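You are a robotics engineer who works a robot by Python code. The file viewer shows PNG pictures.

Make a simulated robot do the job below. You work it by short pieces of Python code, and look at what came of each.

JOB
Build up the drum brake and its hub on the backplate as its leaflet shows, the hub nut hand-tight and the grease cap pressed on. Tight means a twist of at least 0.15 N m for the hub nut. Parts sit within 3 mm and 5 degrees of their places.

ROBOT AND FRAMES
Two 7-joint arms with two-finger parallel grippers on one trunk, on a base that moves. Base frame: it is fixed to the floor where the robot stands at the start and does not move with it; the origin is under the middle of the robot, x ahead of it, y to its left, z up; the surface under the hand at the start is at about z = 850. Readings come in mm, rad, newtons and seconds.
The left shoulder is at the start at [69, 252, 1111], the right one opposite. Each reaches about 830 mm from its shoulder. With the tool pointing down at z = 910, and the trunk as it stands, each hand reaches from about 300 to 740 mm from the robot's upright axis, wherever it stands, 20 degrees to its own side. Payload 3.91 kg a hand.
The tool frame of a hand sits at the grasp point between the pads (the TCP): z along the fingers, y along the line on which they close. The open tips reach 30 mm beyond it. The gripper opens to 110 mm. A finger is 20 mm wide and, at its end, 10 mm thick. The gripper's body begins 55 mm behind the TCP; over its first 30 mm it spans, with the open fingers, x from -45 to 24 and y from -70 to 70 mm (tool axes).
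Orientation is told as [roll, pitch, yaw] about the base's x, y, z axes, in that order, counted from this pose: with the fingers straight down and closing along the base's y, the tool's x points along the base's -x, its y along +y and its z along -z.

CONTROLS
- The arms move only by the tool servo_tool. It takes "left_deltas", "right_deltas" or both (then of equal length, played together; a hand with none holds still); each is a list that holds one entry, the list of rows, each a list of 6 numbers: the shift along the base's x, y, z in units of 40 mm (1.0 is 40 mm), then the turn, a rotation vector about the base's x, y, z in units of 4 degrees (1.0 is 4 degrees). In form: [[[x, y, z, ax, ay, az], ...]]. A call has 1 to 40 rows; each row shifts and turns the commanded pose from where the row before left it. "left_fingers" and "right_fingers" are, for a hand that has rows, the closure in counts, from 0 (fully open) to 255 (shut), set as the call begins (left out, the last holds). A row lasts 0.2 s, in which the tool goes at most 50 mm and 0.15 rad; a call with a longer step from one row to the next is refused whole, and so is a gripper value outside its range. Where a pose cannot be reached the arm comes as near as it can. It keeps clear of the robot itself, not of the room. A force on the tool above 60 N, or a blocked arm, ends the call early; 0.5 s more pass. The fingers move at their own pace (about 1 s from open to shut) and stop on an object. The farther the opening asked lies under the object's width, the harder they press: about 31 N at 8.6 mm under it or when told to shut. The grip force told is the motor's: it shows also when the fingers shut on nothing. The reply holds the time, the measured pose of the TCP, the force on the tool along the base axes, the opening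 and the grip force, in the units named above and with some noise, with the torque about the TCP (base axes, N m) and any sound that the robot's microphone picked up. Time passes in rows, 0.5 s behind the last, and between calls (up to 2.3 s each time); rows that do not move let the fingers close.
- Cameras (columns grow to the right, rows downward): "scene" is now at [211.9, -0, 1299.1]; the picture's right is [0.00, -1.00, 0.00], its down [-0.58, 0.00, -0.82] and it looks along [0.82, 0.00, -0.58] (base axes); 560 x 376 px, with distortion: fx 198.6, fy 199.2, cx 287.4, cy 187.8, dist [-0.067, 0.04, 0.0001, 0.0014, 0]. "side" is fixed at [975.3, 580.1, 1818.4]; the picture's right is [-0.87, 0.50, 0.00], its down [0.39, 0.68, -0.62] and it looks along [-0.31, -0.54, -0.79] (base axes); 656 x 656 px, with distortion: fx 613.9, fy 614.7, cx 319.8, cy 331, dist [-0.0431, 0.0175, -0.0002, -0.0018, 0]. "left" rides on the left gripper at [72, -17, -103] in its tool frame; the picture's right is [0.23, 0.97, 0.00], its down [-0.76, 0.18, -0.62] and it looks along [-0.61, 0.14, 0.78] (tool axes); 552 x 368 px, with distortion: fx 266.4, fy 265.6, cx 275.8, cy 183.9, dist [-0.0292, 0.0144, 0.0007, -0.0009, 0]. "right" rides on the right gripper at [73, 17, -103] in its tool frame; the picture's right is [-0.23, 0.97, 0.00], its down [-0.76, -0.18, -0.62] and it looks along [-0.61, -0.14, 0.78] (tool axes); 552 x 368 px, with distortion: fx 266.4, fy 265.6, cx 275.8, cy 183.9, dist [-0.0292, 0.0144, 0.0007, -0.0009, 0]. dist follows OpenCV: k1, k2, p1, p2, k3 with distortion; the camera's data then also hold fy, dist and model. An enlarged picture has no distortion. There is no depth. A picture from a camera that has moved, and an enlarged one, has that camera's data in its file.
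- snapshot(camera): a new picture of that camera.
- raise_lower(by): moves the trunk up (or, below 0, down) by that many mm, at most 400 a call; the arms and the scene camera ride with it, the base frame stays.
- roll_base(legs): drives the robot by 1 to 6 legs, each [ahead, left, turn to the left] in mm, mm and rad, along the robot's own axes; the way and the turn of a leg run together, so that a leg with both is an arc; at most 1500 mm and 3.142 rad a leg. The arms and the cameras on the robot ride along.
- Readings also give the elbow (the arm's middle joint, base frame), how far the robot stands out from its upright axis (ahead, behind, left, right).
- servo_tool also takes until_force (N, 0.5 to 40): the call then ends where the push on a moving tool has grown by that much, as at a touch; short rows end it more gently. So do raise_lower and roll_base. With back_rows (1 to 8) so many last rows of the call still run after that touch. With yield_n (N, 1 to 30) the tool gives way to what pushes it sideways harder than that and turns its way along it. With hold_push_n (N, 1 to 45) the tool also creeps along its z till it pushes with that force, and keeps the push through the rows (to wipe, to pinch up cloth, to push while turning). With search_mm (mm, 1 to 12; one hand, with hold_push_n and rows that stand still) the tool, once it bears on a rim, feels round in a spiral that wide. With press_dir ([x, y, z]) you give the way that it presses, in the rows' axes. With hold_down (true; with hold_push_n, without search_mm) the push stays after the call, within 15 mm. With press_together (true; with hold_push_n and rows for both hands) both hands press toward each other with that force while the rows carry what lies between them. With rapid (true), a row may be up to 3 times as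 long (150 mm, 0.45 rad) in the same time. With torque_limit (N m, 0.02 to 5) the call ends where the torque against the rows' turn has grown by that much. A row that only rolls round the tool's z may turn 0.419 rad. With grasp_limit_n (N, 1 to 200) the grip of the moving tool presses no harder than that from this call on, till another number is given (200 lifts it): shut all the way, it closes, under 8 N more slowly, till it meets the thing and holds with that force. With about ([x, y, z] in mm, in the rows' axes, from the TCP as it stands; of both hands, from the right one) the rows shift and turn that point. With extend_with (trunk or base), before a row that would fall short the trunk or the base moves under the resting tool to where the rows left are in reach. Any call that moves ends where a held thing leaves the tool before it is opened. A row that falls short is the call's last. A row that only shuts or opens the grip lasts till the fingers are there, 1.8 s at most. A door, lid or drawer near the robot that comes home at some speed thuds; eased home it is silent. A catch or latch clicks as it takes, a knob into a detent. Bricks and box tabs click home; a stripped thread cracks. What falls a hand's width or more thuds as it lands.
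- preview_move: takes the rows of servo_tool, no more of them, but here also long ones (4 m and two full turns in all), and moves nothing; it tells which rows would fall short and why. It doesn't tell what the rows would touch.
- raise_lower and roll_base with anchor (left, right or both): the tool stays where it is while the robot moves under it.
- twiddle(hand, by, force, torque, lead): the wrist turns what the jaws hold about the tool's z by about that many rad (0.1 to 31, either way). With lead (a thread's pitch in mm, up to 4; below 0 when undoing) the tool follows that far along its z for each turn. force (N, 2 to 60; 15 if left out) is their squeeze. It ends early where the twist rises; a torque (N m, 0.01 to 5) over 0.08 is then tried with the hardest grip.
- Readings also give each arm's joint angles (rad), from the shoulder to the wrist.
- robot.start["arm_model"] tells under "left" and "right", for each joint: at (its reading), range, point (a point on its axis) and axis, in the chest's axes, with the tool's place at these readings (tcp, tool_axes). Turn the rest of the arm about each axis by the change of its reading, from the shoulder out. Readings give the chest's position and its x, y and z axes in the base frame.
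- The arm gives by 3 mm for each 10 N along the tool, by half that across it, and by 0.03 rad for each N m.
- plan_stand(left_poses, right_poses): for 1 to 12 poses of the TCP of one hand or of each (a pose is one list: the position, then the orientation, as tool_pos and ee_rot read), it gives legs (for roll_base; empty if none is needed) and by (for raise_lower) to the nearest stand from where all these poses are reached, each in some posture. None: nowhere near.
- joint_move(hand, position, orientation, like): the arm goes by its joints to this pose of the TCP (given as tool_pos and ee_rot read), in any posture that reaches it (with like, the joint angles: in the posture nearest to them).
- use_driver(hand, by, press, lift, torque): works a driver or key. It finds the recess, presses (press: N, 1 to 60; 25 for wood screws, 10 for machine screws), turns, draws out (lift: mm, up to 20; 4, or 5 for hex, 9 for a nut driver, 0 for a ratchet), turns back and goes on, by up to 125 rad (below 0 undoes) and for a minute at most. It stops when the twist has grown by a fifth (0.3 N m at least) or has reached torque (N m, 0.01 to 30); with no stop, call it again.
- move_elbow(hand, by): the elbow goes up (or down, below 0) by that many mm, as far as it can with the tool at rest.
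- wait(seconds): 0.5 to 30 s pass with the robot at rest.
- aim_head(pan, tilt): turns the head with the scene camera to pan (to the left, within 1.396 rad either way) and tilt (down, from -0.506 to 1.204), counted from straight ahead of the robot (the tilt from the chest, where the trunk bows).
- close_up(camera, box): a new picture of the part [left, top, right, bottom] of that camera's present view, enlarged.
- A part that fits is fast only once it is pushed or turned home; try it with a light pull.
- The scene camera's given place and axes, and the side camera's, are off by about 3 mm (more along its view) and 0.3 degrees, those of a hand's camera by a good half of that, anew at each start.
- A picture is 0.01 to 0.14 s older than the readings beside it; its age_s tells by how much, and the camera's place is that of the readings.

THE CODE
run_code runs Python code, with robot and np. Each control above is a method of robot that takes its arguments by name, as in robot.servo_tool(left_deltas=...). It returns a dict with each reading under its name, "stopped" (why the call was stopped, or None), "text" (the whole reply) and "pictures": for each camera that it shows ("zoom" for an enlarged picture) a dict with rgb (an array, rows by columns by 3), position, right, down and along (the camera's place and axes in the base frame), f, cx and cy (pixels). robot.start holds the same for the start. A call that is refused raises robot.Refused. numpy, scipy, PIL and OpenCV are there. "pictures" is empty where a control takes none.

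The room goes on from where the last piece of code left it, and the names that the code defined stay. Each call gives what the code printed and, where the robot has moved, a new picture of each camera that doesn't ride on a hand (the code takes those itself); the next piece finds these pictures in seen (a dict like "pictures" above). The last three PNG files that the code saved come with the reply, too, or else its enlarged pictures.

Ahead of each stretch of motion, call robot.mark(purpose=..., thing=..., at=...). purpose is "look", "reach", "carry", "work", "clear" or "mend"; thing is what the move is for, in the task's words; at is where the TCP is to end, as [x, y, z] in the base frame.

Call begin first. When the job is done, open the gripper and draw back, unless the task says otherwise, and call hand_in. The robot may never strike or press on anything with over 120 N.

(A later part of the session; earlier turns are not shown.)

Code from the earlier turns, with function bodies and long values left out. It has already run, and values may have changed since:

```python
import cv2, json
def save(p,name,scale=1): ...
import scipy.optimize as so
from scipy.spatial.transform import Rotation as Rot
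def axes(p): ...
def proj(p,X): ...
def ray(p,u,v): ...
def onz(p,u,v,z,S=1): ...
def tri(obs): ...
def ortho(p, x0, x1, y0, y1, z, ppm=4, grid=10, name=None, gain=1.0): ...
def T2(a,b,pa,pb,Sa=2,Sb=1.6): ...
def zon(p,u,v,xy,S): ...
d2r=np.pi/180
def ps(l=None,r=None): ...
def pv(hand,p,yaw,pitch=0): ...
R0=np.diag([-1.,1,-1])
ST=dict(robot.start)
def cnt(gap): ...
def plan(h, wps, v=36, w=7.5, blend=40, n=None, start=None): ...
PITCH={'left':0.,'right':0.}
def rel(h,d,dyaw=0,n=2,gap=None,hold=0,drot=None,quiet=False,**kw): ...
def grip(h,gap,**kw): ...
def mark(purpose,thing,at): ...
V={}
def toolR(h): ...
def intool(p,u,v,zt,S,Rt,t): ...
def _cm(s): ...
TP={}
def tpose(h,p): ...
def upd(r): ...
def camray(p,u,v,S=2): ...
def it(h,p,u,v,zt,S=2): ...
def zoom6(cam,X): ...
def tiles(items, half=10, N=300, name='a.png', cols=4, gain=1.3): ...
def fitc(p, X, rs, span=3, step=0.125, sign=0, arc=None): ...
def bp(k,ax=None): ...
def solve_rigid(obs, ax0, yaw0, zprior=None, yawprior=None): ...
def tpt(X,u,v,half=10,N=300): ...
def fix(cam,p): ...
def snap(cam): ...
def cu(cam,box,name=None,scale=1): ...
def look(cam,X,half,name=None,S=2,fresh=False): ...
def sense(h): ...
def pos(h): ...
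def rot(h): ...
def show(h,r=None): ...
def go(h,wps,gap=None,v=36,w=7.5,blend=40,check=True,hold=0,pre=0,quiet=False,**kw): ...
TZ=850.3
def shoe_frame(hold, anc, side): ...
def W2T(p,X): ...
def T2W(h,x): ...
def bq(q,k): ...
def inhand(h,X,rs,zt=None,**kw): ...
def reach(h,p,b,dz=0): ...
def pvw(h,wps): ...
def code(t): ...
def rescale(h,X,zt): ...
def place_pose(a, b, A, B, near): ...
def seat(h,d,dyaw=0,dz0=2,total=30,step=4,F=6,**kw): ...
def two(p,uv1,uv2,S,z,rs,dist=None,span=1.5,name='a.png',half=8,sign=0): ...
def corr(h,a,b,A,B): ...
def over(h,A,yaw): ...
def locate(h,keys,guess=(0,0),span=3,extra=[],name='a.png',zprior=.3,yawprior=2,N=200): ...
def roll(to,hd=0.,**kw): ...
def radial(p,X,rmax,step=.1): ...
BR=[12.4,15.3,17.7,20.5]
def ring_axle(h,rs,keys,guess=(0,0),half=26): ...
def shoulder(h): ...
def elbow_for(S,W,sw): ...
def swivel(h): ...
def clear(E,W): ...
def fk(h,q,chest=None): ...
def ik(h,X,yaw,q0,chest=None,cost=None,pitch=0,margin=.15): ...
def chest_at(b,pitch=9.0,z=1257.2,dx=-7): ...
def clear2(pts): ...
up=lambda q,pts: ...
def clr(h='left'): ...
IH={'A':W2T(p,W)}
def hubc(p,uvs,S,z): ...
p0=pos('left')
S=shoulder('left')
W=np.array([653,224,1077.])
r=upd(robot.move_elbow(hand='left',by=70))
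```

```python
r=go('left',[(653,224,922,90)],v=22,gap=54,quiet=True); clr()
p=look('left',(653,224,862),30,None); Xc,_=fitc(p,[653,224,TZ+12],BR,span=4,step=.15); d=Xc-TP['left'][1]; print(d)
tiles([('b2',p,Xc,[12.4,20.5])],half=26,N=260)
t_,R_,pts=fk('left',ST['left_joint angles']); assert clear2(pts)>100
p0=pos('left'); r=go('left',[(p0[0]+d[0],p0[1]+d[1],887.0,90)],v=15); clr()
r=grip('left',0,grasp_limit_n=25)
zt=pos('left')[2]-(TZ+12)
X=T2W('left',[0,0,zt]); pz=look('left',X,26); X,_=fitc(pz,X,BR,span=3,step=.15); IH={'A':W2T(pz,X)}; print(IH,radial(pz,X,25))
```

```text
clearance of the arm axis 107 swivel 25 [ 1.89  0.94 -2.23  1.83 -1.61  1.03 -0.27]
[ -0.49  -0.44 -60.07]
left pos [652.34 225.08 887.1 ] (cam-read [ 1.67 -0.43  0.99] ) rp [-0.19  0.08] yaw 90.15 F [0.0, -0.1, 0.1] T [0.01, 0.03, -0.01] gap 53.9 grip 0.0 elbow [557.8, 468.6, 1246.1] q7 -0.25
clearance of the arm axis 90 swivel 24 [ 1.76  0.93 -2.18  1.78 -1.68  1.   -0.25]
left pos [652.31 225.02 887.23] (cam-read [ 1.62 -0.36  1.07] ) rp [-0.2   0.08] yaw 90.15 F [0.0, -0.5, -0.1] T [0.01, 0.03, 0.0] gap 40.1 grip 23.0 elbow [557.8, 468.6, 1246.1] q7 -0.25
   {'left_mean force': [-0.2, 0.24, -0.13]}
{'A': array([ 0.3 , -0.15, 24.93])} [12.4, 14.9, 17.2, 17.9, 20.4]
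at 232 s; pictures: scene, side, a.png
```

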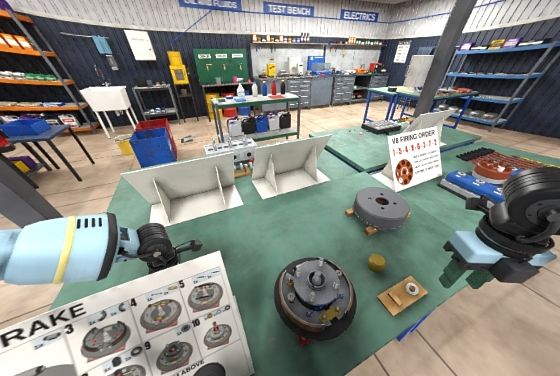

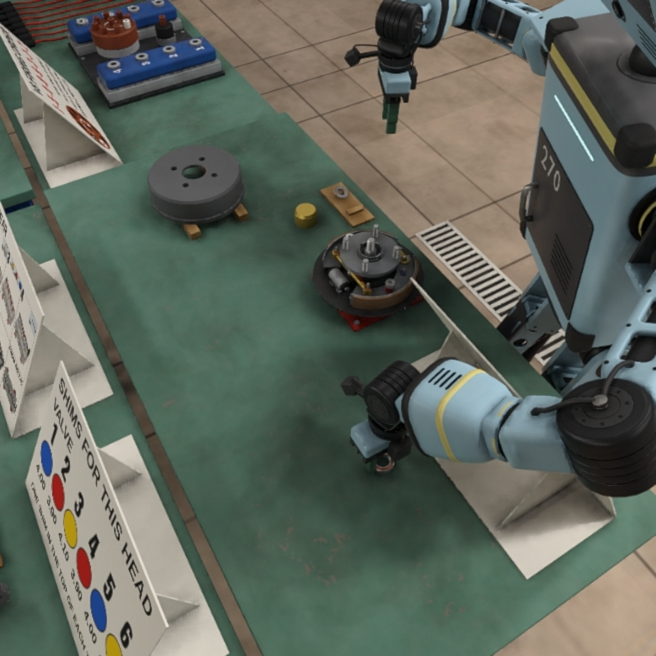

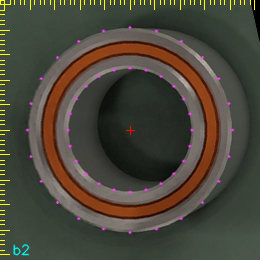

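```python
xy=over('left',bp('axle'),90)+[.5,0]
mark('carry','outer bearing',(*xy,1000))
r=go('left',[(655,224,1040,90),(655,20,1065,90),(580,-110,1065,90),(*xy,1065,90),(*xy,1042,90)],v=30,blend=50,quiet=True)
r=rel('left',[0,0,-30],n=5,until_force=4); clr()
def axle_off(h,rs,half=26):
    W=T2W(h,IH['A']); pa=look(h,W,half); aa,_=fitc(pa,W,rs,span=1.5,step=.1)
    X=bp('axle'); pz=zoom6(h,X); Xs,_=fitc(pz,X,[5.85],span=4,step=.1); print('slip',W2T(pa,aa)-IH['A'],'axle - ring',Xs-aa); return aa,pa,Xs,pz
aa,pa,Xs,pz=axle_off('left',BR)
def three(aa,pa,Xs,rs,dzs,cams=('scene','side'),name='a.png',half=24):
    its=[('hand',pa,aa,rs)]; pics={c:look(c,aa,30) for c in cams}; ax={c:fitc(pics[c],bp('axle'),[5.85],span=4.5,step=.1)[0] for c in cams}; T=[]
    for dz in dzs:
        ht=bp('axle')[2]-dz; o=[(Xs-fitc(pa,np.r_[aa[:2],ht],rs,span=3,step=.15)[0])[:2]]
        for c in cams: o.append((ax[c]-fitc(pics[c],np.r_[ax[c][:2],ht],rs,span=4.5,step=.15)[0])[:2])
        o=np.array(o); T.append((np.linalg.norm(o-o.mean(0)),dz,o)); print(dz,o.round(2).tolist())
    _,dz,o=min(T,key=lambda t:t[0]); ht=bp('axle')[2]-dz
    for i,c in enumerate(cams): its+=[(c+' ring',pics[c],np.r_[ax[c][:2]-o[i+1],ht],rs),(c+' axle',pics[c],ax[c],[5.85])]
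    tiles(its,half=half,N=240,cols=5,name=name); return dz,o
dz0=round(float((Xs-aa)[2])); dz,o=three(aa,pa,Xs,BR,[dz0-2,dz0-1,dz0,dz0+1,dz0+2]); print(dz,o.mean(0))
```

```text
left pos [ 461.33 -128.86 1012.66] (cam-read [ 0.26 -0.92  0.72] ) rp [-0.16 -0.05] yaw 89.74 F [0.4, 0.7, -0.4] T [0.02, -0.04, 0.03] gap 40.1 grip 23.0 elbow [530.5, 157.2, 1298.6] q7 0.34
clearance of the arm axis 153 swivel 22 [ 1.89 -0.04 -1.93  1.51 -1.37  1.23  0.34]
slip [-0.1  0.   0. ] axle - ring [-0.58  2.3   6.22]
4 [[-0.88, 3.05], [4.2, -4.5], [-1.8, 0.45]]
5 [[-0.73, 3.05], [3.45, -4.5], [-1.2, 1.35]]
6 [[-0.58, 2.45], [2.85, -4.2], [-0.6, 2.25]]
7 [[-0.28, 2.0], [2.55, -4.2], [0.15, 3.0]]
8 [[-0.13, 1.55], [2.1, -3.75], [0.75, 3.9]]
8 [0.91 0.57]
at 239 s; pictures: scene, side, a.png
```

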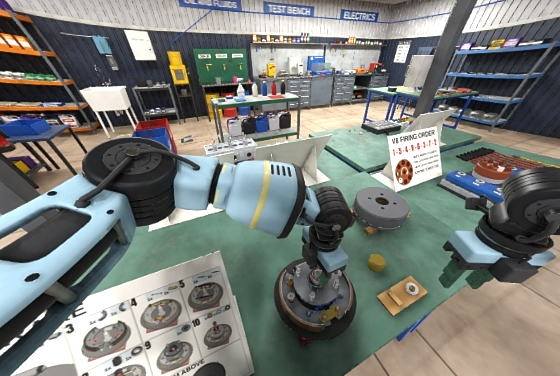

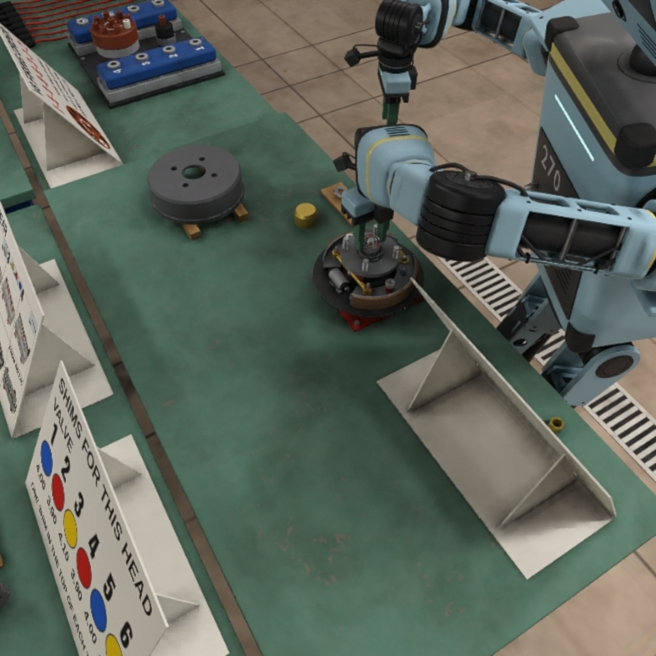

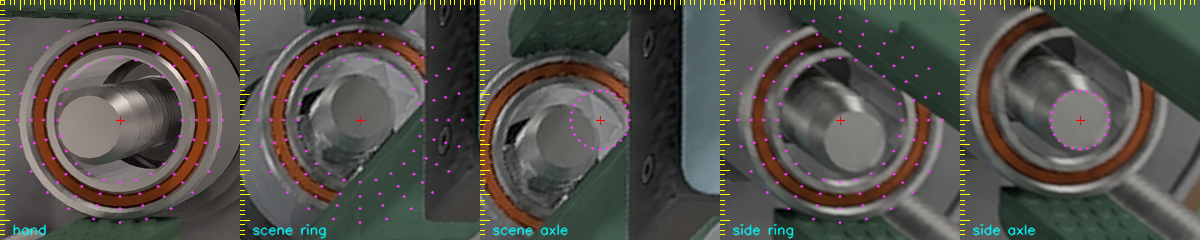

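```python
r=rel('left',[-.58,2.35,-4],n=2,quiet=True)
aa,pa,Xs,pz=axle_off('left',BR); dz0=round(float((Xs-aa)[2])); dz,o=three(aa,pa,Xs,BR,[dz0-2,dz0-1,dz0,dz0+1,dz0+2],cams=('side',)); d=o.mean(0); print(dz,d)
assert np.linalg.norm(d)<1.6
r=seat('left',d,0,dz0=.6,total=14,step=1.7,F=5)
V['s29']=look('side',bp((0,0,70)),55,'b.png',1.1)
```

```text
slip [-0.2  0.   0. ] axle - ring [-0.19 -1.72 11.31]
9 [[-0.64, -0.82], [-0.9, -1.8]]
10 [[-0.49, -0.82], [-0.3, -0.9]]
11 [[-0.19, -1.42], [0.3, 0.0]]
12 [[0.11, -1.87], [0.9, 0.75]]
13 [[0.11, -2.32], [1.5, 1.65]]
10 [-0.39 -0.86]
left pos [ 460.52 -126.69  998.99] (cam-read [ 1.43 -0.37 -0.03] ) rp [-0.1  -0.07] yaw 89.78 F [0.6, 0.2, 0.2] T [-0.03, 0.03, 0.01] gap 40.1 grip 23.2 elbow [531.3, 154.2, 1292.1] q7 0.35
  STOPPED: stopped in row 10 (left hand): the force on the tool changed by as much as was asked; the commanded pose now l
  went down 9.0
at 242 s; pictures: scene, side, a.png, b.png
```

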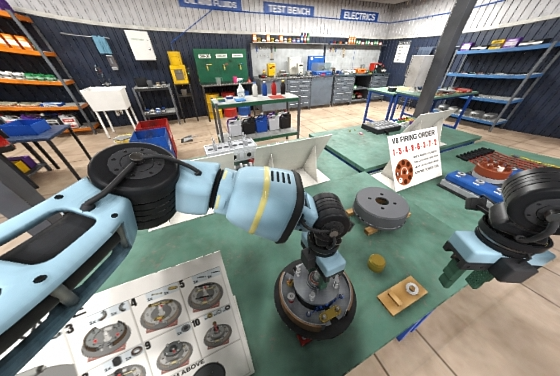

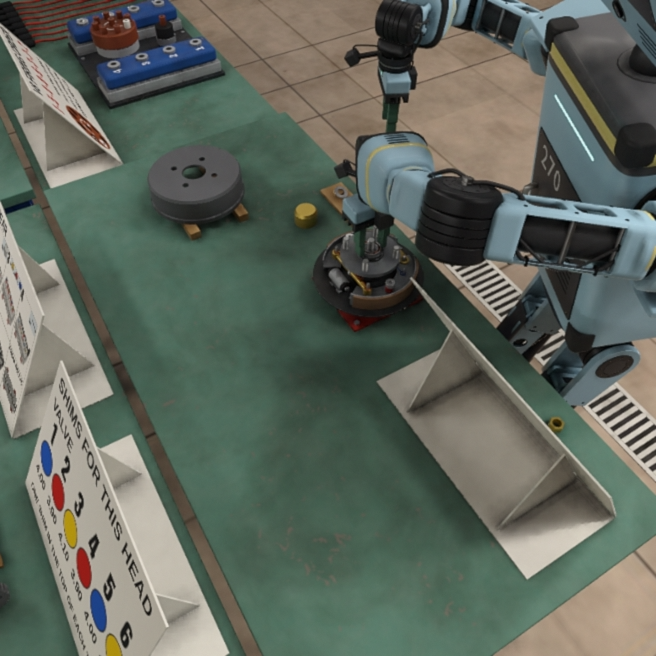

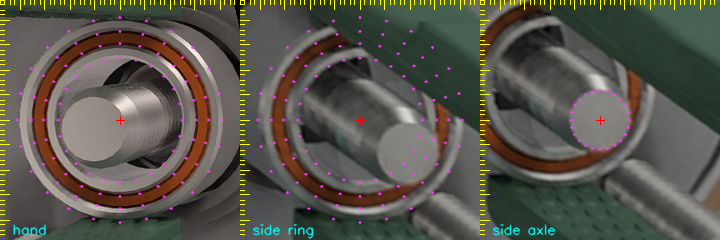

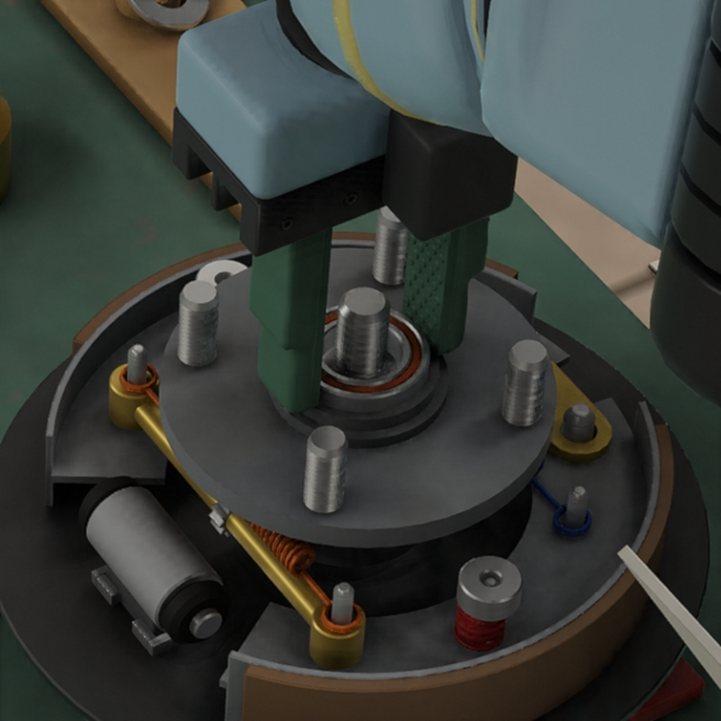

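```python
mark('clear','outer bearing',(460.5,-127,999))
r=grip('left',50)
V['s30']=look('side',bp((0,0,70)),40,'b.png',1.1)
look('left',bp((0,0,70)),34,'a.png',1.3)
V['w0']=look('right',(354,-411,868),28,'c.png',1.3)
```

```text
left pos [ 460.42 -126.68  998.99] (cam-read [ 1.44 -0.37 -0.02] ) rp [-0.1  -0.08] yaw 89.78 F [0.8, 0.0, -0.2] T [0.0, 0.04, 0.01] gap 50.1 grip 0.1 elbow [531.3, 154.2, 1292.1] q7 0.35
   {'left_mean force': [-0.19, 0.08, 0.46]}
at 243 s; pictures: scene, side, b.png, a.png, c.png
```

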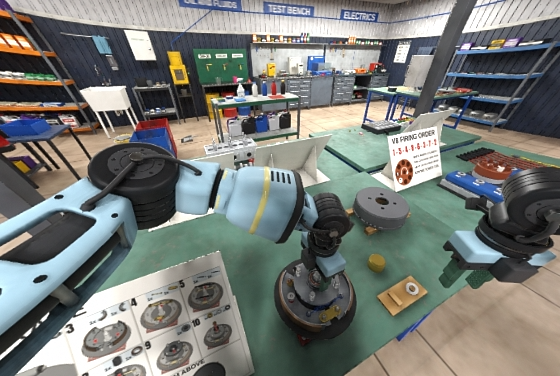

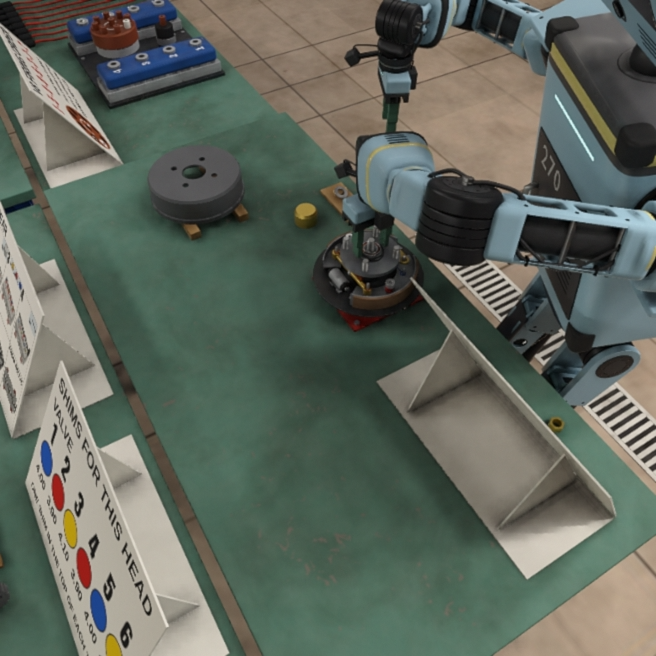

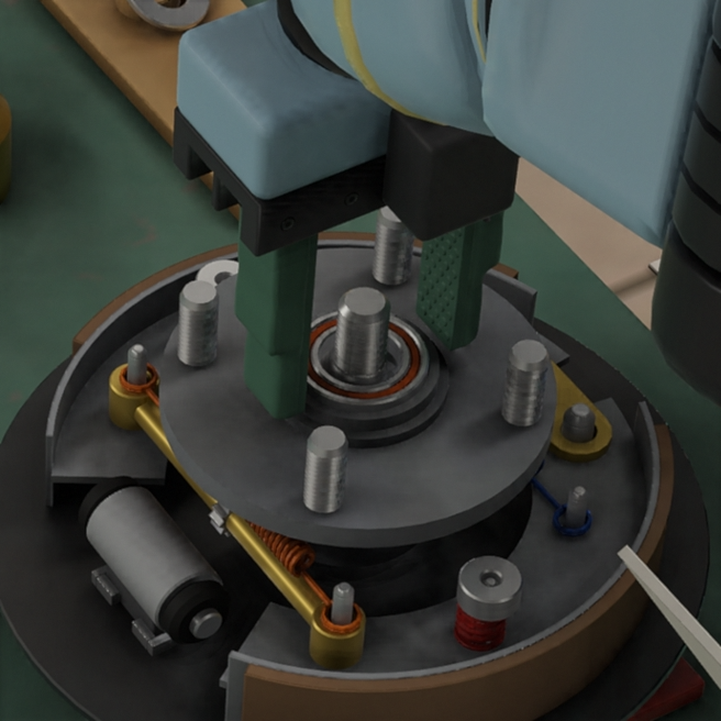

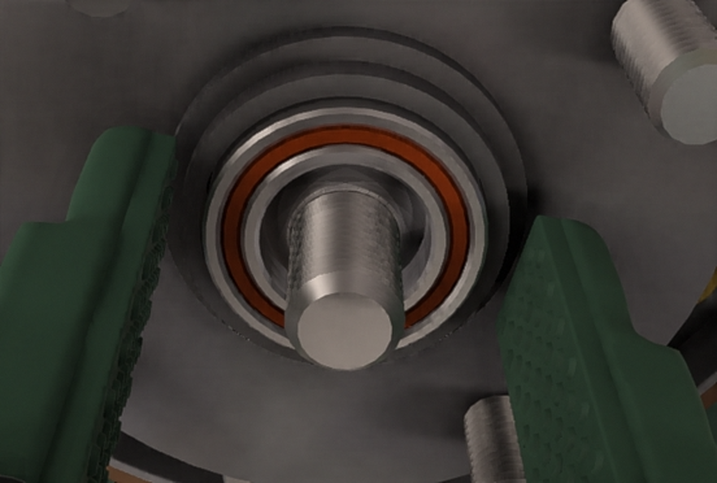

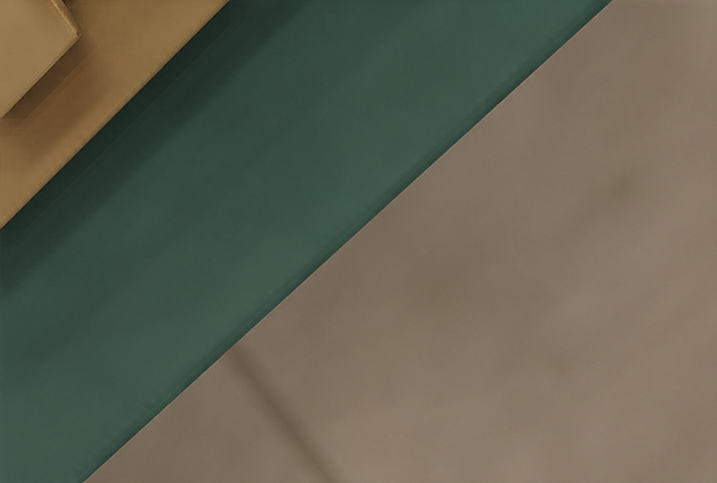

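```python
def zfit(p,rs,axis,z0,span=3,arc=None):
    X,_=fitc(p,np.r_[axis,z0],rs,span=span,step=.1,arc=arc); o=np.array(p['position']); d=X-o; t=((axis-o[:2])@d[:2])/(d[:2]@d[:2]); Y=o+t*d; return Y[2],np.linalg.norm(Y[:2]-axis)
for k in ('s29','s30'):
    s=V[k]; a,_=fitc(s,bp('axle'),[5.85],span=3,step=.1)
    print(k,'axle',a,'bearing top',zfit(s,[12.4,15.3,17.7],a[:2],972))
s=V['s28']; a,_=fitc(s,bp('axle'),[5.85],span=3,step=.1); print('pilot top',zfit(s,[20.7,23.7],a[:2],969))
s=V['s25']; print('spacer top',zfit(s,[16.1,12.4],a[:2],957,arc=np.arange(-60,150,5)),'inner bearing top',zfit(s,[17.7,20.4],a[:2],920,arc=np.arange(-60,150,5)))
s=V['s28']; print('spacer top in hub',zfit(s,[16.1],a[:2],957,arc=np.r_[np.arange(120,170,4),np.arange(300,350,4)]))
tiles([('pilot',V['s28'],np.r_[a[:2],969.3],[20.7,23.7]),('floor 957',V['s28'],np.r_[a[:2],957],[16.1,20.7]),('bearing 970',V['s30'],np.r_[a[:2],970],[12.4,20.4]),('pilot 969.3',V['s30'],np.r_[a[:2],969.3],[23.7])],half=28,N=330,gain=1.8)
```

```text
s29 axle [ 459.3 -128.1  994.3] bearing top (np.float64(973.9330383030768), np.float64(0.3789671928640896))
s30 axle [ 459.4 -128.1  994.3] bearing top (np.float64(971.4577808087793), np.float64(0.4146900489298658))
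pilot top (np.float64(968.979382799031), np.float64(0.13979522466558889))
spacer top (np.float64(959.0869978302221), np.float64(0.04141589550317487)) inner bearing top (np.float64(920.1811306220966), np.float64(0.24174892892802827))
spacer top in hub (np.float64(959.2071576952326), np.float64(0.29649627567794673))
at 243 s; pictures: a.png
```

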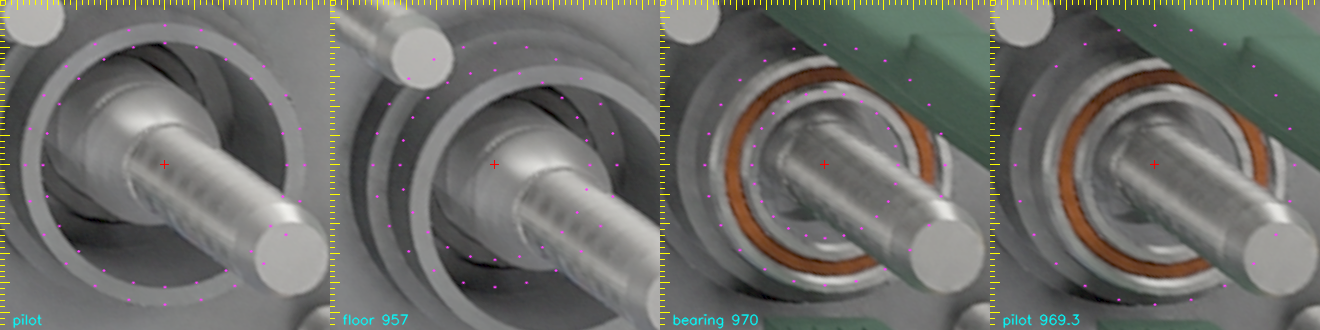

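```python
def roll(to,hd=None,**kw):
    # to a place and heading (degrees); the way and the turn run together as an arc
    x,y,h=ST['robot x, y, heading']; th=0. if hd is None else hd*d2r-h
    d=Rot.from_euler('z',-h-th/2).apply([to[0]-x,to[1]-y,0])*(1 if abs(th)<1e-3 else (th/2)/np.sin(th/2))
    r=upd(robot.roll_base(legs=[[float(d[0]),float(d[1]),float(th)]],**kw)); print('base',ST['robot x, y, heading'],r['stopped'],{k:v for k,v in r.items() if k not in robot.start and 'joints allow' not in k}); return r
mark('clear','outer bearing',(460.5,-127,1075))
p0=pos('left'); r=go('left',[(p0[0],p0[1],1075,90)],quiet=True)
mark('reach','hub washer',(354,-411,895))
r=roll((40,-50),0); show('left'); show('right')
V['w1']=look('right',(354,-411,866),35,'a.png',1.4)
V['ws']=look('side',(354,-411,866),30,'b.png',1.1)
V['wc']=look('scene',(354,-411,866),30,'c.png',1.4)
```

```text
base [37.2, -54.3, 0.003] None {}
left pos [ 430.48 -126.88 1075.16] (cam-read [1.95 1.04 0.92] ) rp [ 0.21 -0.13] yaw 115.48 F [-0.1, -0.6, -0.4] T [0.0, -0.02, 0.01] gap 50.1 grip 0.0 elbow [368.4, 165.3, 1332.9] q7 0.34
right pos [ 361.26 -395.4  1096.76] (cam-read [-2.07  0.8   0.12] ) rp [-0.39  0.19] yaw -180.14 F [0.2, -0.2, 0.9] T [0.01, 0.01, 0.01] gap 44.1 grip 0.0 elbow [158.3, -617.7, 1215.3] q7 0.93
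at 247 s; pictures: scene, side, a.png, b.png, c.png
```

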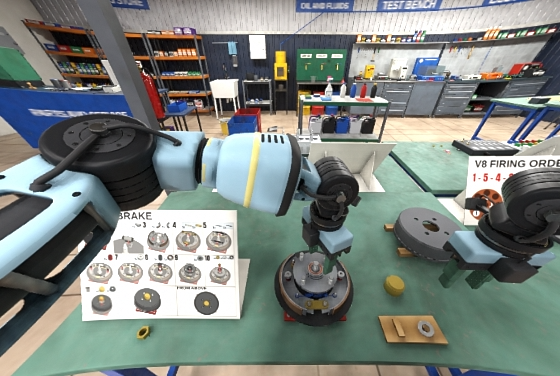

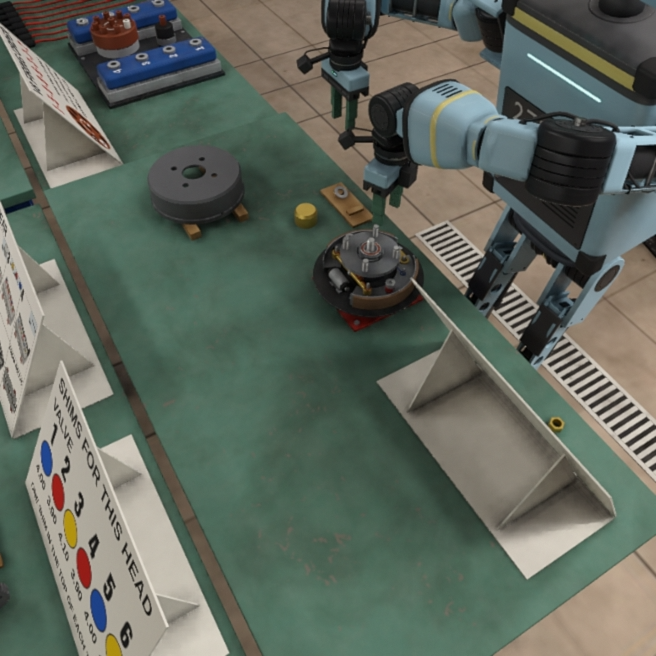

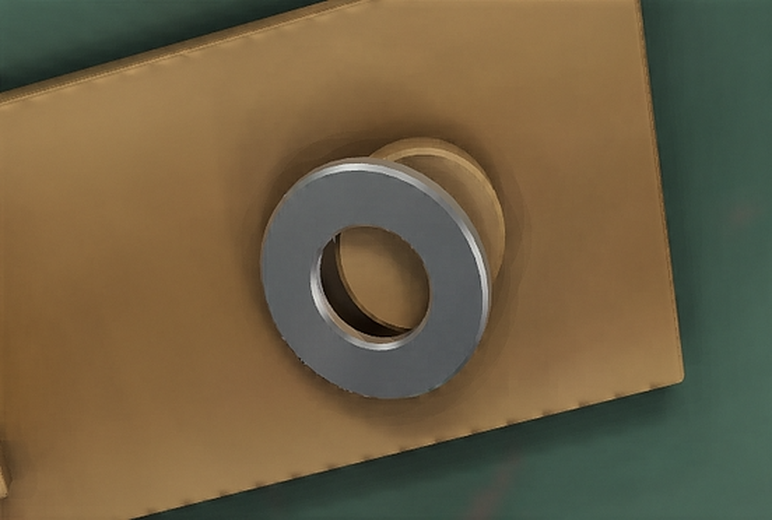

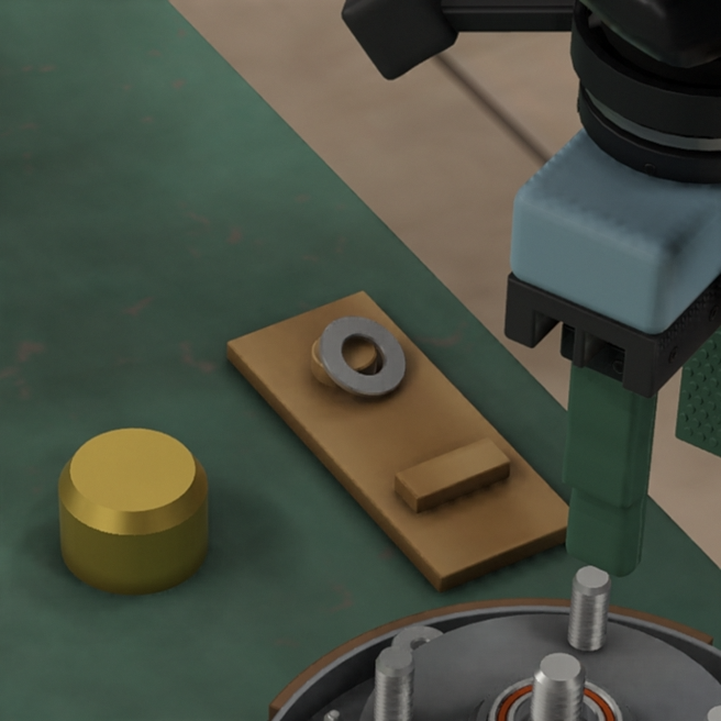

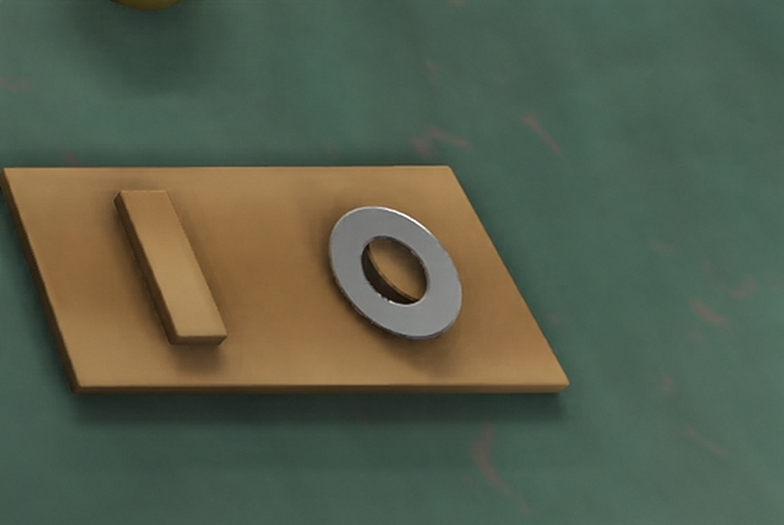

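```python
def contours(p,X):
    im=np.asarray(p['rgb']).astype(np.float32); im=cv2.resize(im,None,fx=2,fy=2,interpolation=cv2.INTER_CUBIC); im=cv2.GaussianBlur(im,(0,0),1)
    s_=(im[...,0]-im[...,2])/(im[...,0]+im[...,2]+8); g=(im[...,1]-im[...,0])/(im[...,0]+im[...,1]+8)
    m=((s_<.14)&(g<.1)&(im.sum(2)>90)).astype(np.uint8); m=cv2.morphologyEx(m,cv2.MORPH_OPEN,np.ones((3,3)))
    cs,hi=cv2.findContours(m,cv2.RETR_CCOMP,cv2.CHAIN_APPROX_NONE); uv=proj(p,X)*2
    i=max([k for k in range(len(cs)) if hi[0][k][3]<0 and cv2.pointPolygonTest(cs[k],(float(uv[0]),float(uv[1])),False)>0],key=lambda k:cv2.contourArea(cs[k]))
    j=max([k for k in range(len(cs)) if hi[0][k][3]==i],key=lambda k:cv2.contourArea(cs[k]))
    f=lambda c:(c[::max(1,len(c)//40),0]+.5)/2-.5
    return f(cs[i]),f(cs[j])
views=['w1','wc','ws','brd']; W0=np.array([354,-411,866.]); CS={k:contours(V[k],W0) for k in views}
A_=np.linspace(0,2*np.pi,72,endpoint=False)
def circ(c,n,r):
    u=np.cross(n,[1,0,0]); u/=np.linalg.norm(u); v=np.cross(n,u); return c+r*(np.outer(np.cos(A_),u)+np.outer(np.sin(A_),v))
def wres(q,draw=False):
    c=q[:3]; n=np.array([q[3],q[4],1]); n/=np.linalg.norm(n); ro,ri,th=q[5:8]; out=[]; ims=[]
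    for i,k in enumerate(views):
        p=V[k]; sc=np.linalg.norm(c-p['position'])/p['f']; cc=c+(0 if i==0 else q[5+3*i:8+3*i])
        O=cv2.convexHull(np.vstack([proj(p,circ(cc+s*n*th/2,n,ro)) for s in (1,-1)]).astype(np.float32)); I=[proj(p,circ(cc+s*n*th/2,n,ri)).astype(np.float32) for s in (1,-1)]
        out+=[sc*cv2.pointPolygonTest(O,(float(u),float(v)),True) for u,v in CS[k][0]]
        out+=[sc*min(cv2.pointPolygonTest(J,(float(u),float(v)),True) for J in I) for u,v in CS[k][1]]
        if i: out+=list(q[5+3*i:8+3*i]*(.3 if k=='brd' else .12))
    return np.array(out)
best=None
for n0 in [(0,0),(-.3,.3),(.3,-.3)]:
    s=so.least_squares(wres,np.r_[W0,n0,17,8.5,2,np.zeros(9)],loss='soft_l1',f_scale=.3,diff_step=None,x_scale=[1,1,1,.1,.1]+[1]*12,jac=lambda q:np.array([(wres(q+e)-wres(q-e))/(2*e.sum()) for e in np.diag([.05]*3+[.005]*2+[.05]*12)]).T,max_nfev=40)
    print(round(s.cost,2),s.x)
    if best is None or s.cost<best.cost: best=s
WQ=best.x; WN=np.array([WQ[3],WQ[4],1]); WN/=np.linalg.norm(WN); print('tilt',np.degrees(np.arccos(WN[2])),'downhill heading',np.degrees(np.arctan2(WN[1],WN[0])),'lowest z',WQ[2]-WQ[5]*np.sqrt(1-WN[2]**2)-WQ[7]/2*WN[2])
```

```text
4.94 [ 351.89 -409.21  868.14   -0.18    0.4    16.77    8.42    0.33   -0.02    1.04    0.6     1.52   -2.25    0.53    2.39    0.46   -0.27]
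4.94 [ 351.89 -409.21  868.17   -0.18    0.4    16.77    8.42    0.33   -0.04    1.08    0.63    1.54   -2.21    0.54    2.39    0.47   -0.28]
4.94 [ 351.9  -409.21  868.18   -0.18    0.4    16.77    8.42    0.33   -0.06    1.09    0.64    1.56   -2.18    0.56    2.39    0.48   -0.28]
tilt 23.799010475201797 downhill heading 113.6114843494157 lowest z 861.2485649253858
at 247 s; pictures: none, as the robot has not moved
```

```python
ns=look('side',(341,325,860),25); nc=look('scene',(341,325,860),25); V['ns']=ns
tiles([('side',ns,(341,325,TZ+13)),('scene',nc,(341,325,TZ+13))],half=30,N=480,gain=1.3)
```

```text
at 247 s; pictures: a.png
```

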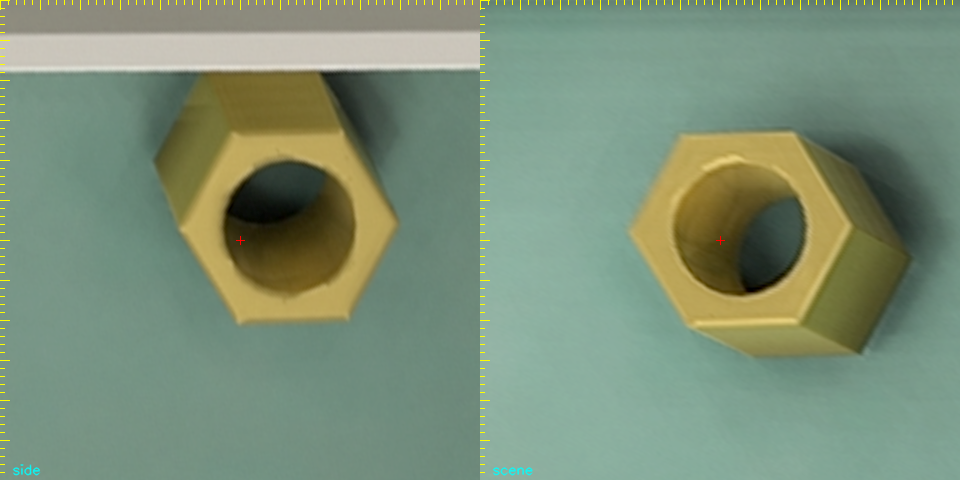

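```python
def go2(wl,wr,gl=None,gr=None,v=36,w=7.5,blend=40,hold=0,**kw):
    nl=len(plan('left',wl,v,w,blend)[0]); nr=len(plan('right',wr,v,w,blend)[0]); n=max(nl,nr)
    L,el=plan('left',wl,v,w,blend,n=n); R_,er=plan('right',wr,v,w,blend,n=n); L+=[[0.]*6]*hold; R_+=[[0.]*6]*hold
    t=robot.preview_move(left_deltas=[L],right_deltas=[R_])['text']
    if 'every row is in reach' not in t: print('NOT MOVED:',t); raise RuntimeError('reach')
    if gl is not None: kw['left_fingers']=cnt(gl)
    if gr is not None: kw['right_fingers']=cnt(gr)
    r=upd(robot.servo_tool(left_deltas=[L],right_deltas=[R_],**kw)); PITCH['left']=el[4]; PITCH['right']=er[4]; show('left',r); show('right'); return r
WC=np.array([352.5,-409.3,867.3]); wy=np.degrees(np.arctan2(WN[1],WN[0]))-180; wp=-np.degrees(np.arccos(WN[2]))
print(Rot.from_euler('ZY',[wy,wp],degrees=True).apply([0,0,1]),WN)
mark('reach','hub washer',WC+WN*27)
r=go2([(365,20,1075,80),(338,300,1030,31.5),(342,321,985,31.5),(342,321,945,31.5)],[(*(WC+WN*120),wy,wp),(*(WC+WN*60),wy,wp)],gl=42,gr=48,blend=45)
V['w2']=look('right',WC,30,'a.png',1.5)
V['n0']=look('left',(342,321,863),25,'b.png',1.3)
```

```text
[-0.16  0.37  0.91] [-0.16  0.37  0.91]
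left pos [341.3  322.32 947.33] (cam-read [1.6  1.44 0.06] ) rp [0.05 0.07] yaw 31.49 F [-0.2, 0.6, -0.2] T [-0.03, 0.01, -0.01] gap 42.0 grip 0.0 elbow [135.4, 519.9, 1249.6] q7 -1.72
right pos [ 343.15 -388.8   921.43] (cam-read [-0.1  -0.    0.87] ) rp [ -0.22 -23.65] yaw -66.51 F [0.2, -0.9, -0.8] T [0.03, 0.02, -0.02] gap 48.4 grip 0.2 elbow [188.6, -596.9, 1159.7] q7 -0.74
at 251 s; pictures: scene, side, a.png, b.png
```

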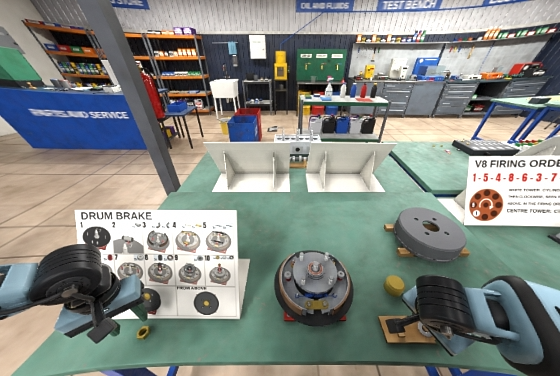

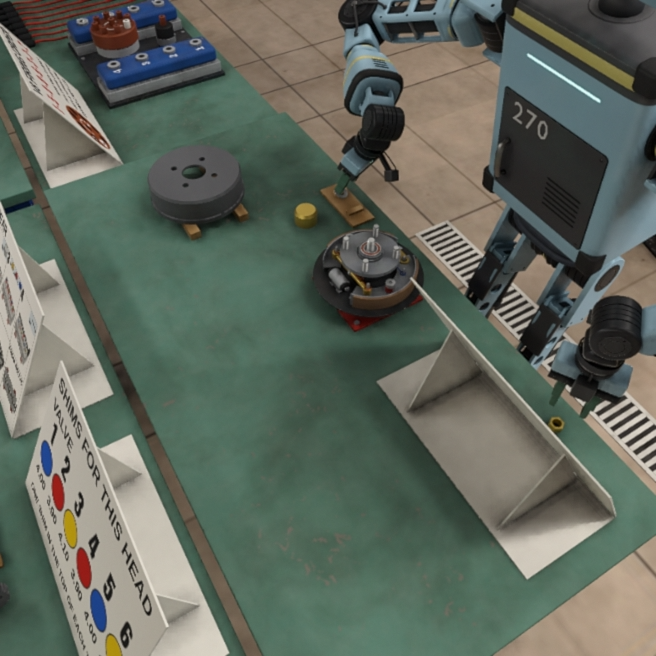

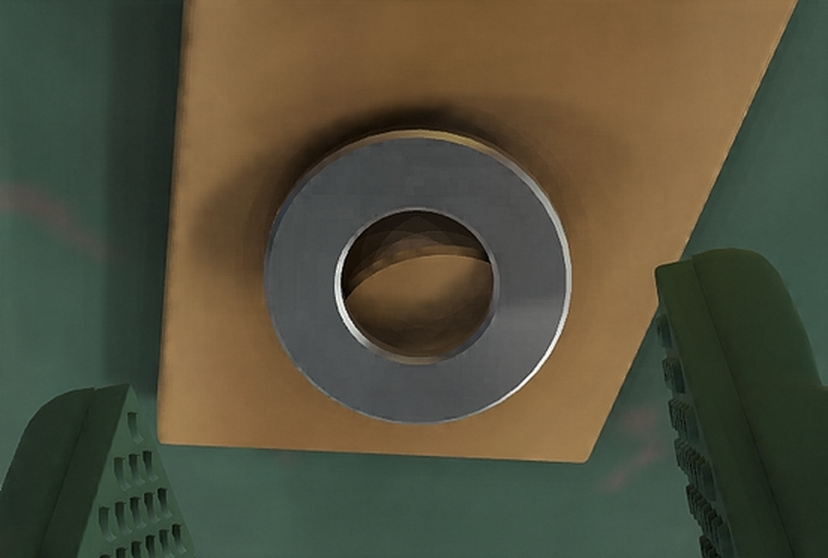

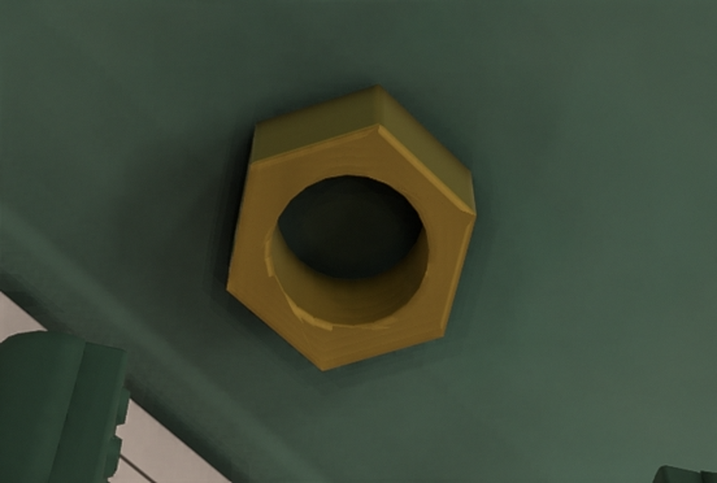

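```python
def totool(p):
    Rt,t=tpose(p['cam'],p); M=R0@Rt.T; q=dict(p); q['position']=M@(p['position']-t)
    for k in ('right','down','along'): q[k]=M@np.array(p[k])
    return q
X,e=tri([(V['w1'],374,283,1.4),(V['w2'],417,284,1.5)]); print(X,e,W2T(V['w2'],X))
pt=totool(V['w2']); Xt=R0@W2T(V['w2'],X); Xt,_=fitc(pt,Xt,[9,16.6],span=2,step=.1); print(Xt,radial(pt,Xt,22))
tiles([('washer',pt,Xt,[8.5,9,17])],half=20,N=480)
```

```text
[ 352.4  -409.04  868.08] [0.3 0.3] [ 1.16  0.68 58.2 ]
[ -0.46   0.78 -58.2 ] [8.0, 9.0, 16.7]
at 251 s; pictures: a.png
```

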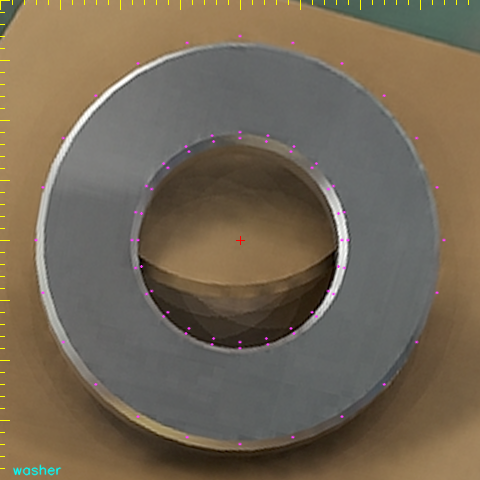

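```python
Rt=TP['right'][0]; dv=Rt@np.array([0.7,0.95,0]); ax_=Rt[:,2]
r=rel('right',dv+ax_*24,n=3,gap=42,quiet=True)
r=rel('right',ax_*8.5,n=3,until_force=2)
r=grip('right',0,grasp_limit_n=12)
p=look('right',T2W('right',[0,0,26]),26,'b.png',1.3); pt=totool(p)
Xt,_=fitc(pt,[0,0,-26],[9,16.7],span=3,step=.1); print(Xt,radial(pt,Xt,22)); tiles([('washer',pt,Xt,[9,17])],half=20,N=400)
```

```text
right pos [ 349.22 -399.45  891.49] (cam-read [ 0.43 -0.3   0.59] ) rp [ -0.17 -23.57] yaw -66.06 F [-0.5, -0.2, 0.0] T [0.0, -0.02, -0.01] gap 42.2 grip 0.2 elbow [187.3, -593.0, 1156.0] q7 -0.78
right pos [ 349.43 -399.78  891.4 ] (cam-read [ 0.66 -1.16  0.2 ] ) rp [ -0.21 -23.61] yaw -66.44 F [0.1, 0.1, 0.5] T [-0.02, -0.03, 0.01] gap 33.5 grip 10.1 elbow [187.3, -593.0, 1156.0] q7 -0.77
   {'right_mean force': [0.17, -0.12, 0.1]}
[  0.7   0.1 -26. ] [8.1, 9.0, 16.6, 17.4]
at 254 s; pictures: scene, side, b.png, a.png
```

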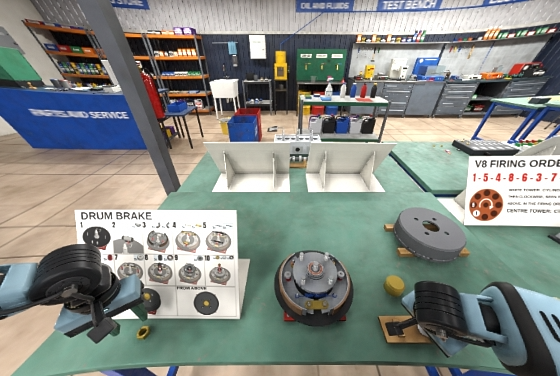

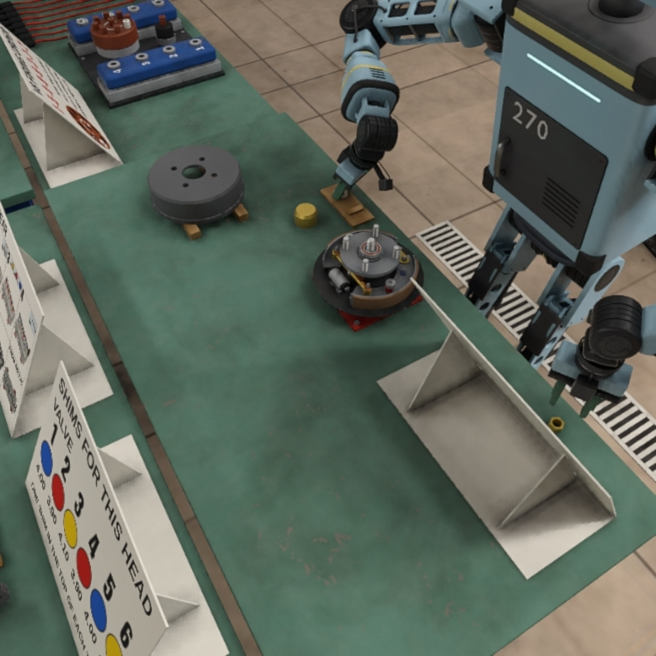

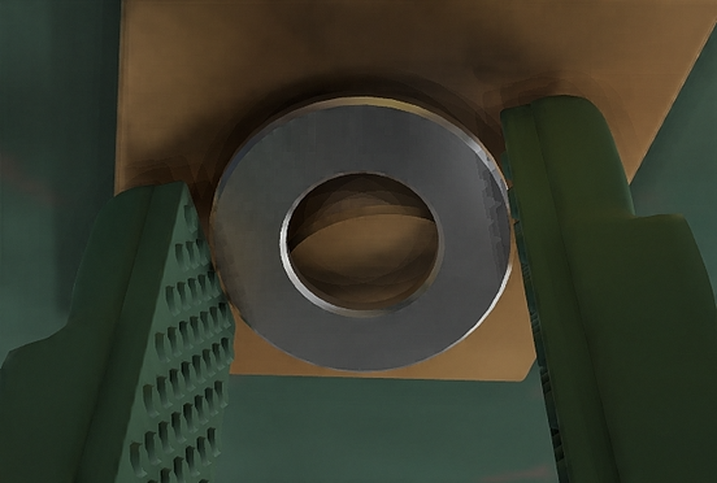

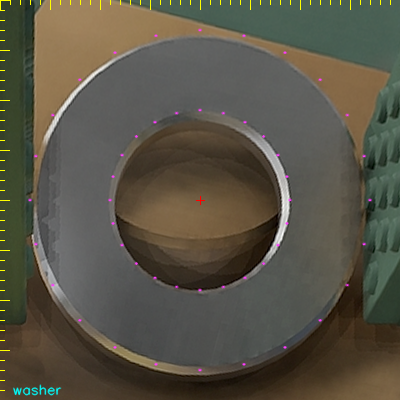

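```python
IH={'A':np.array([-.4,.1,26.3])}; WR=[9,16.7]
xy=over('right',bp('axle'),-90)
mark('carry','hub washer',(*xy,1001.5))
p0=pos('right')
r=go('right',[(*(p0+[-5,12,70]),-68,-20),(440,-200,1060,-88,0),(*xy,1050,-90,0),(*xy,1028.5,-90,0)],v=32,blend=35)
q=locate('right',['cupL','cupR'] if 0 else ['cupR'],(0,0),span=3,name=None) if 0 else None
aa,pa,Xs,pz=axle_off('right',WR,half=22)
tiles([('washer',pa,aa,WR),('axle',pz,Xs,[5.85])],half=20,N=360)
V['s31']=look('side',bp((0,0,95)),30,'b.png',1.1)
```

```text
right pos [ 393.67 -290.03 1013.26] (cam-read [-0.07 -0.06  1.53] ) rp [ 0.24 -9.64] yaw -78.69 F [0.3, -0.2, -0.3] T [0.02, -0.01, 0.01] gap 5.7 grip 0.1 elbow [272.3, -543.2, 1181.0] q7 -0.50
  STOPPED: stopped in row 9 (right hand): the held thing left the tool; the commanded pose is now the measured one
slip [-1.18  0.37  0.2 ] axle - ring [ 68.24 172.66   6.13]
at 256 s; pictures: scene, side, a.png, b.png
```

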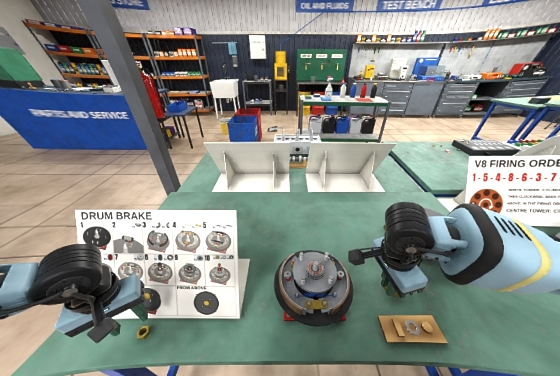

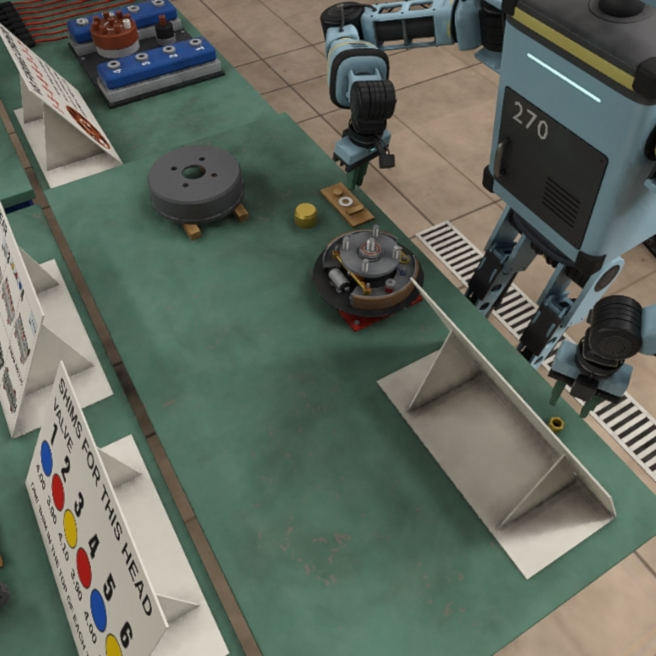

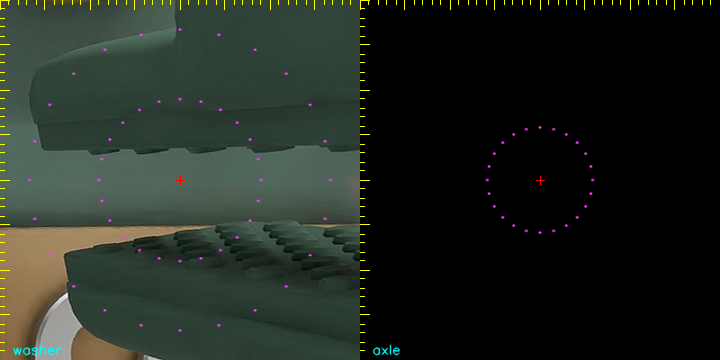

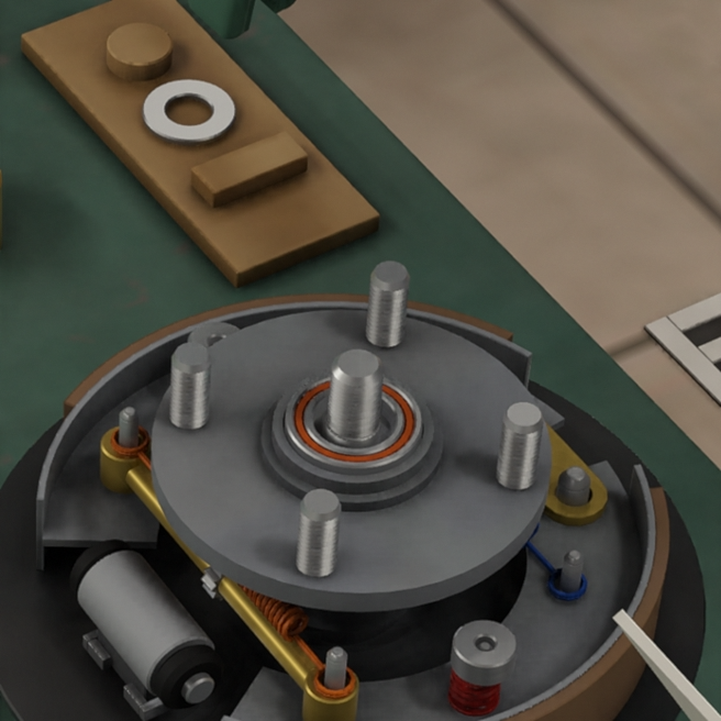

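```python
X=onz(V['s31'],188,110,860.5,1.1)+[0,1.5,0]; print(X)
PITCH['right']=float(rot('right').as_euler('xyz',degrees=True)[1])
mark('mend','hub washer',(X[0],X[1],888.5))
r=go('right',[(X[0],X[1],950,-90,0),(X[0],X[1],912,-90,0)],gap=44,v=30)
p=V['w3']=look('right',X,30,'b.png',1.5)
for z in (859,861): 
    Xc,_=fitc(p,np.r_[X[:2],z],[9,16.7],span=4,step=.1); print(Xc,radial(p,Xc,22))
tiles([('washer',p,Xc,[9,17])],half=20,N=480)
V['ws2']=look('side',X,20,'c.png',1.4)
```

```text
[ 356.58 -383.4   860.5 ]
right pos [ 356.17 -383.28  911.78] (cam-read [ 0.95 -0.77 -1.25] ) rp [-0.23 -0.09] yaw -89.86 F [0.2, -0.6, 1.0] T [-0.03, -0.06, 0.03] gap 43.9 grip 0.0 elbow [162.2, -607.4, 1178.6] q7 -0.62
[ 357.78 -382.3   859.  ] [8.1, 9.0, 16.4]
[ 358.08 -380.9   861.  ] [8.3, 16.7]
at 258 s; pictures: scene, side, b.png, a.png, c.png
```

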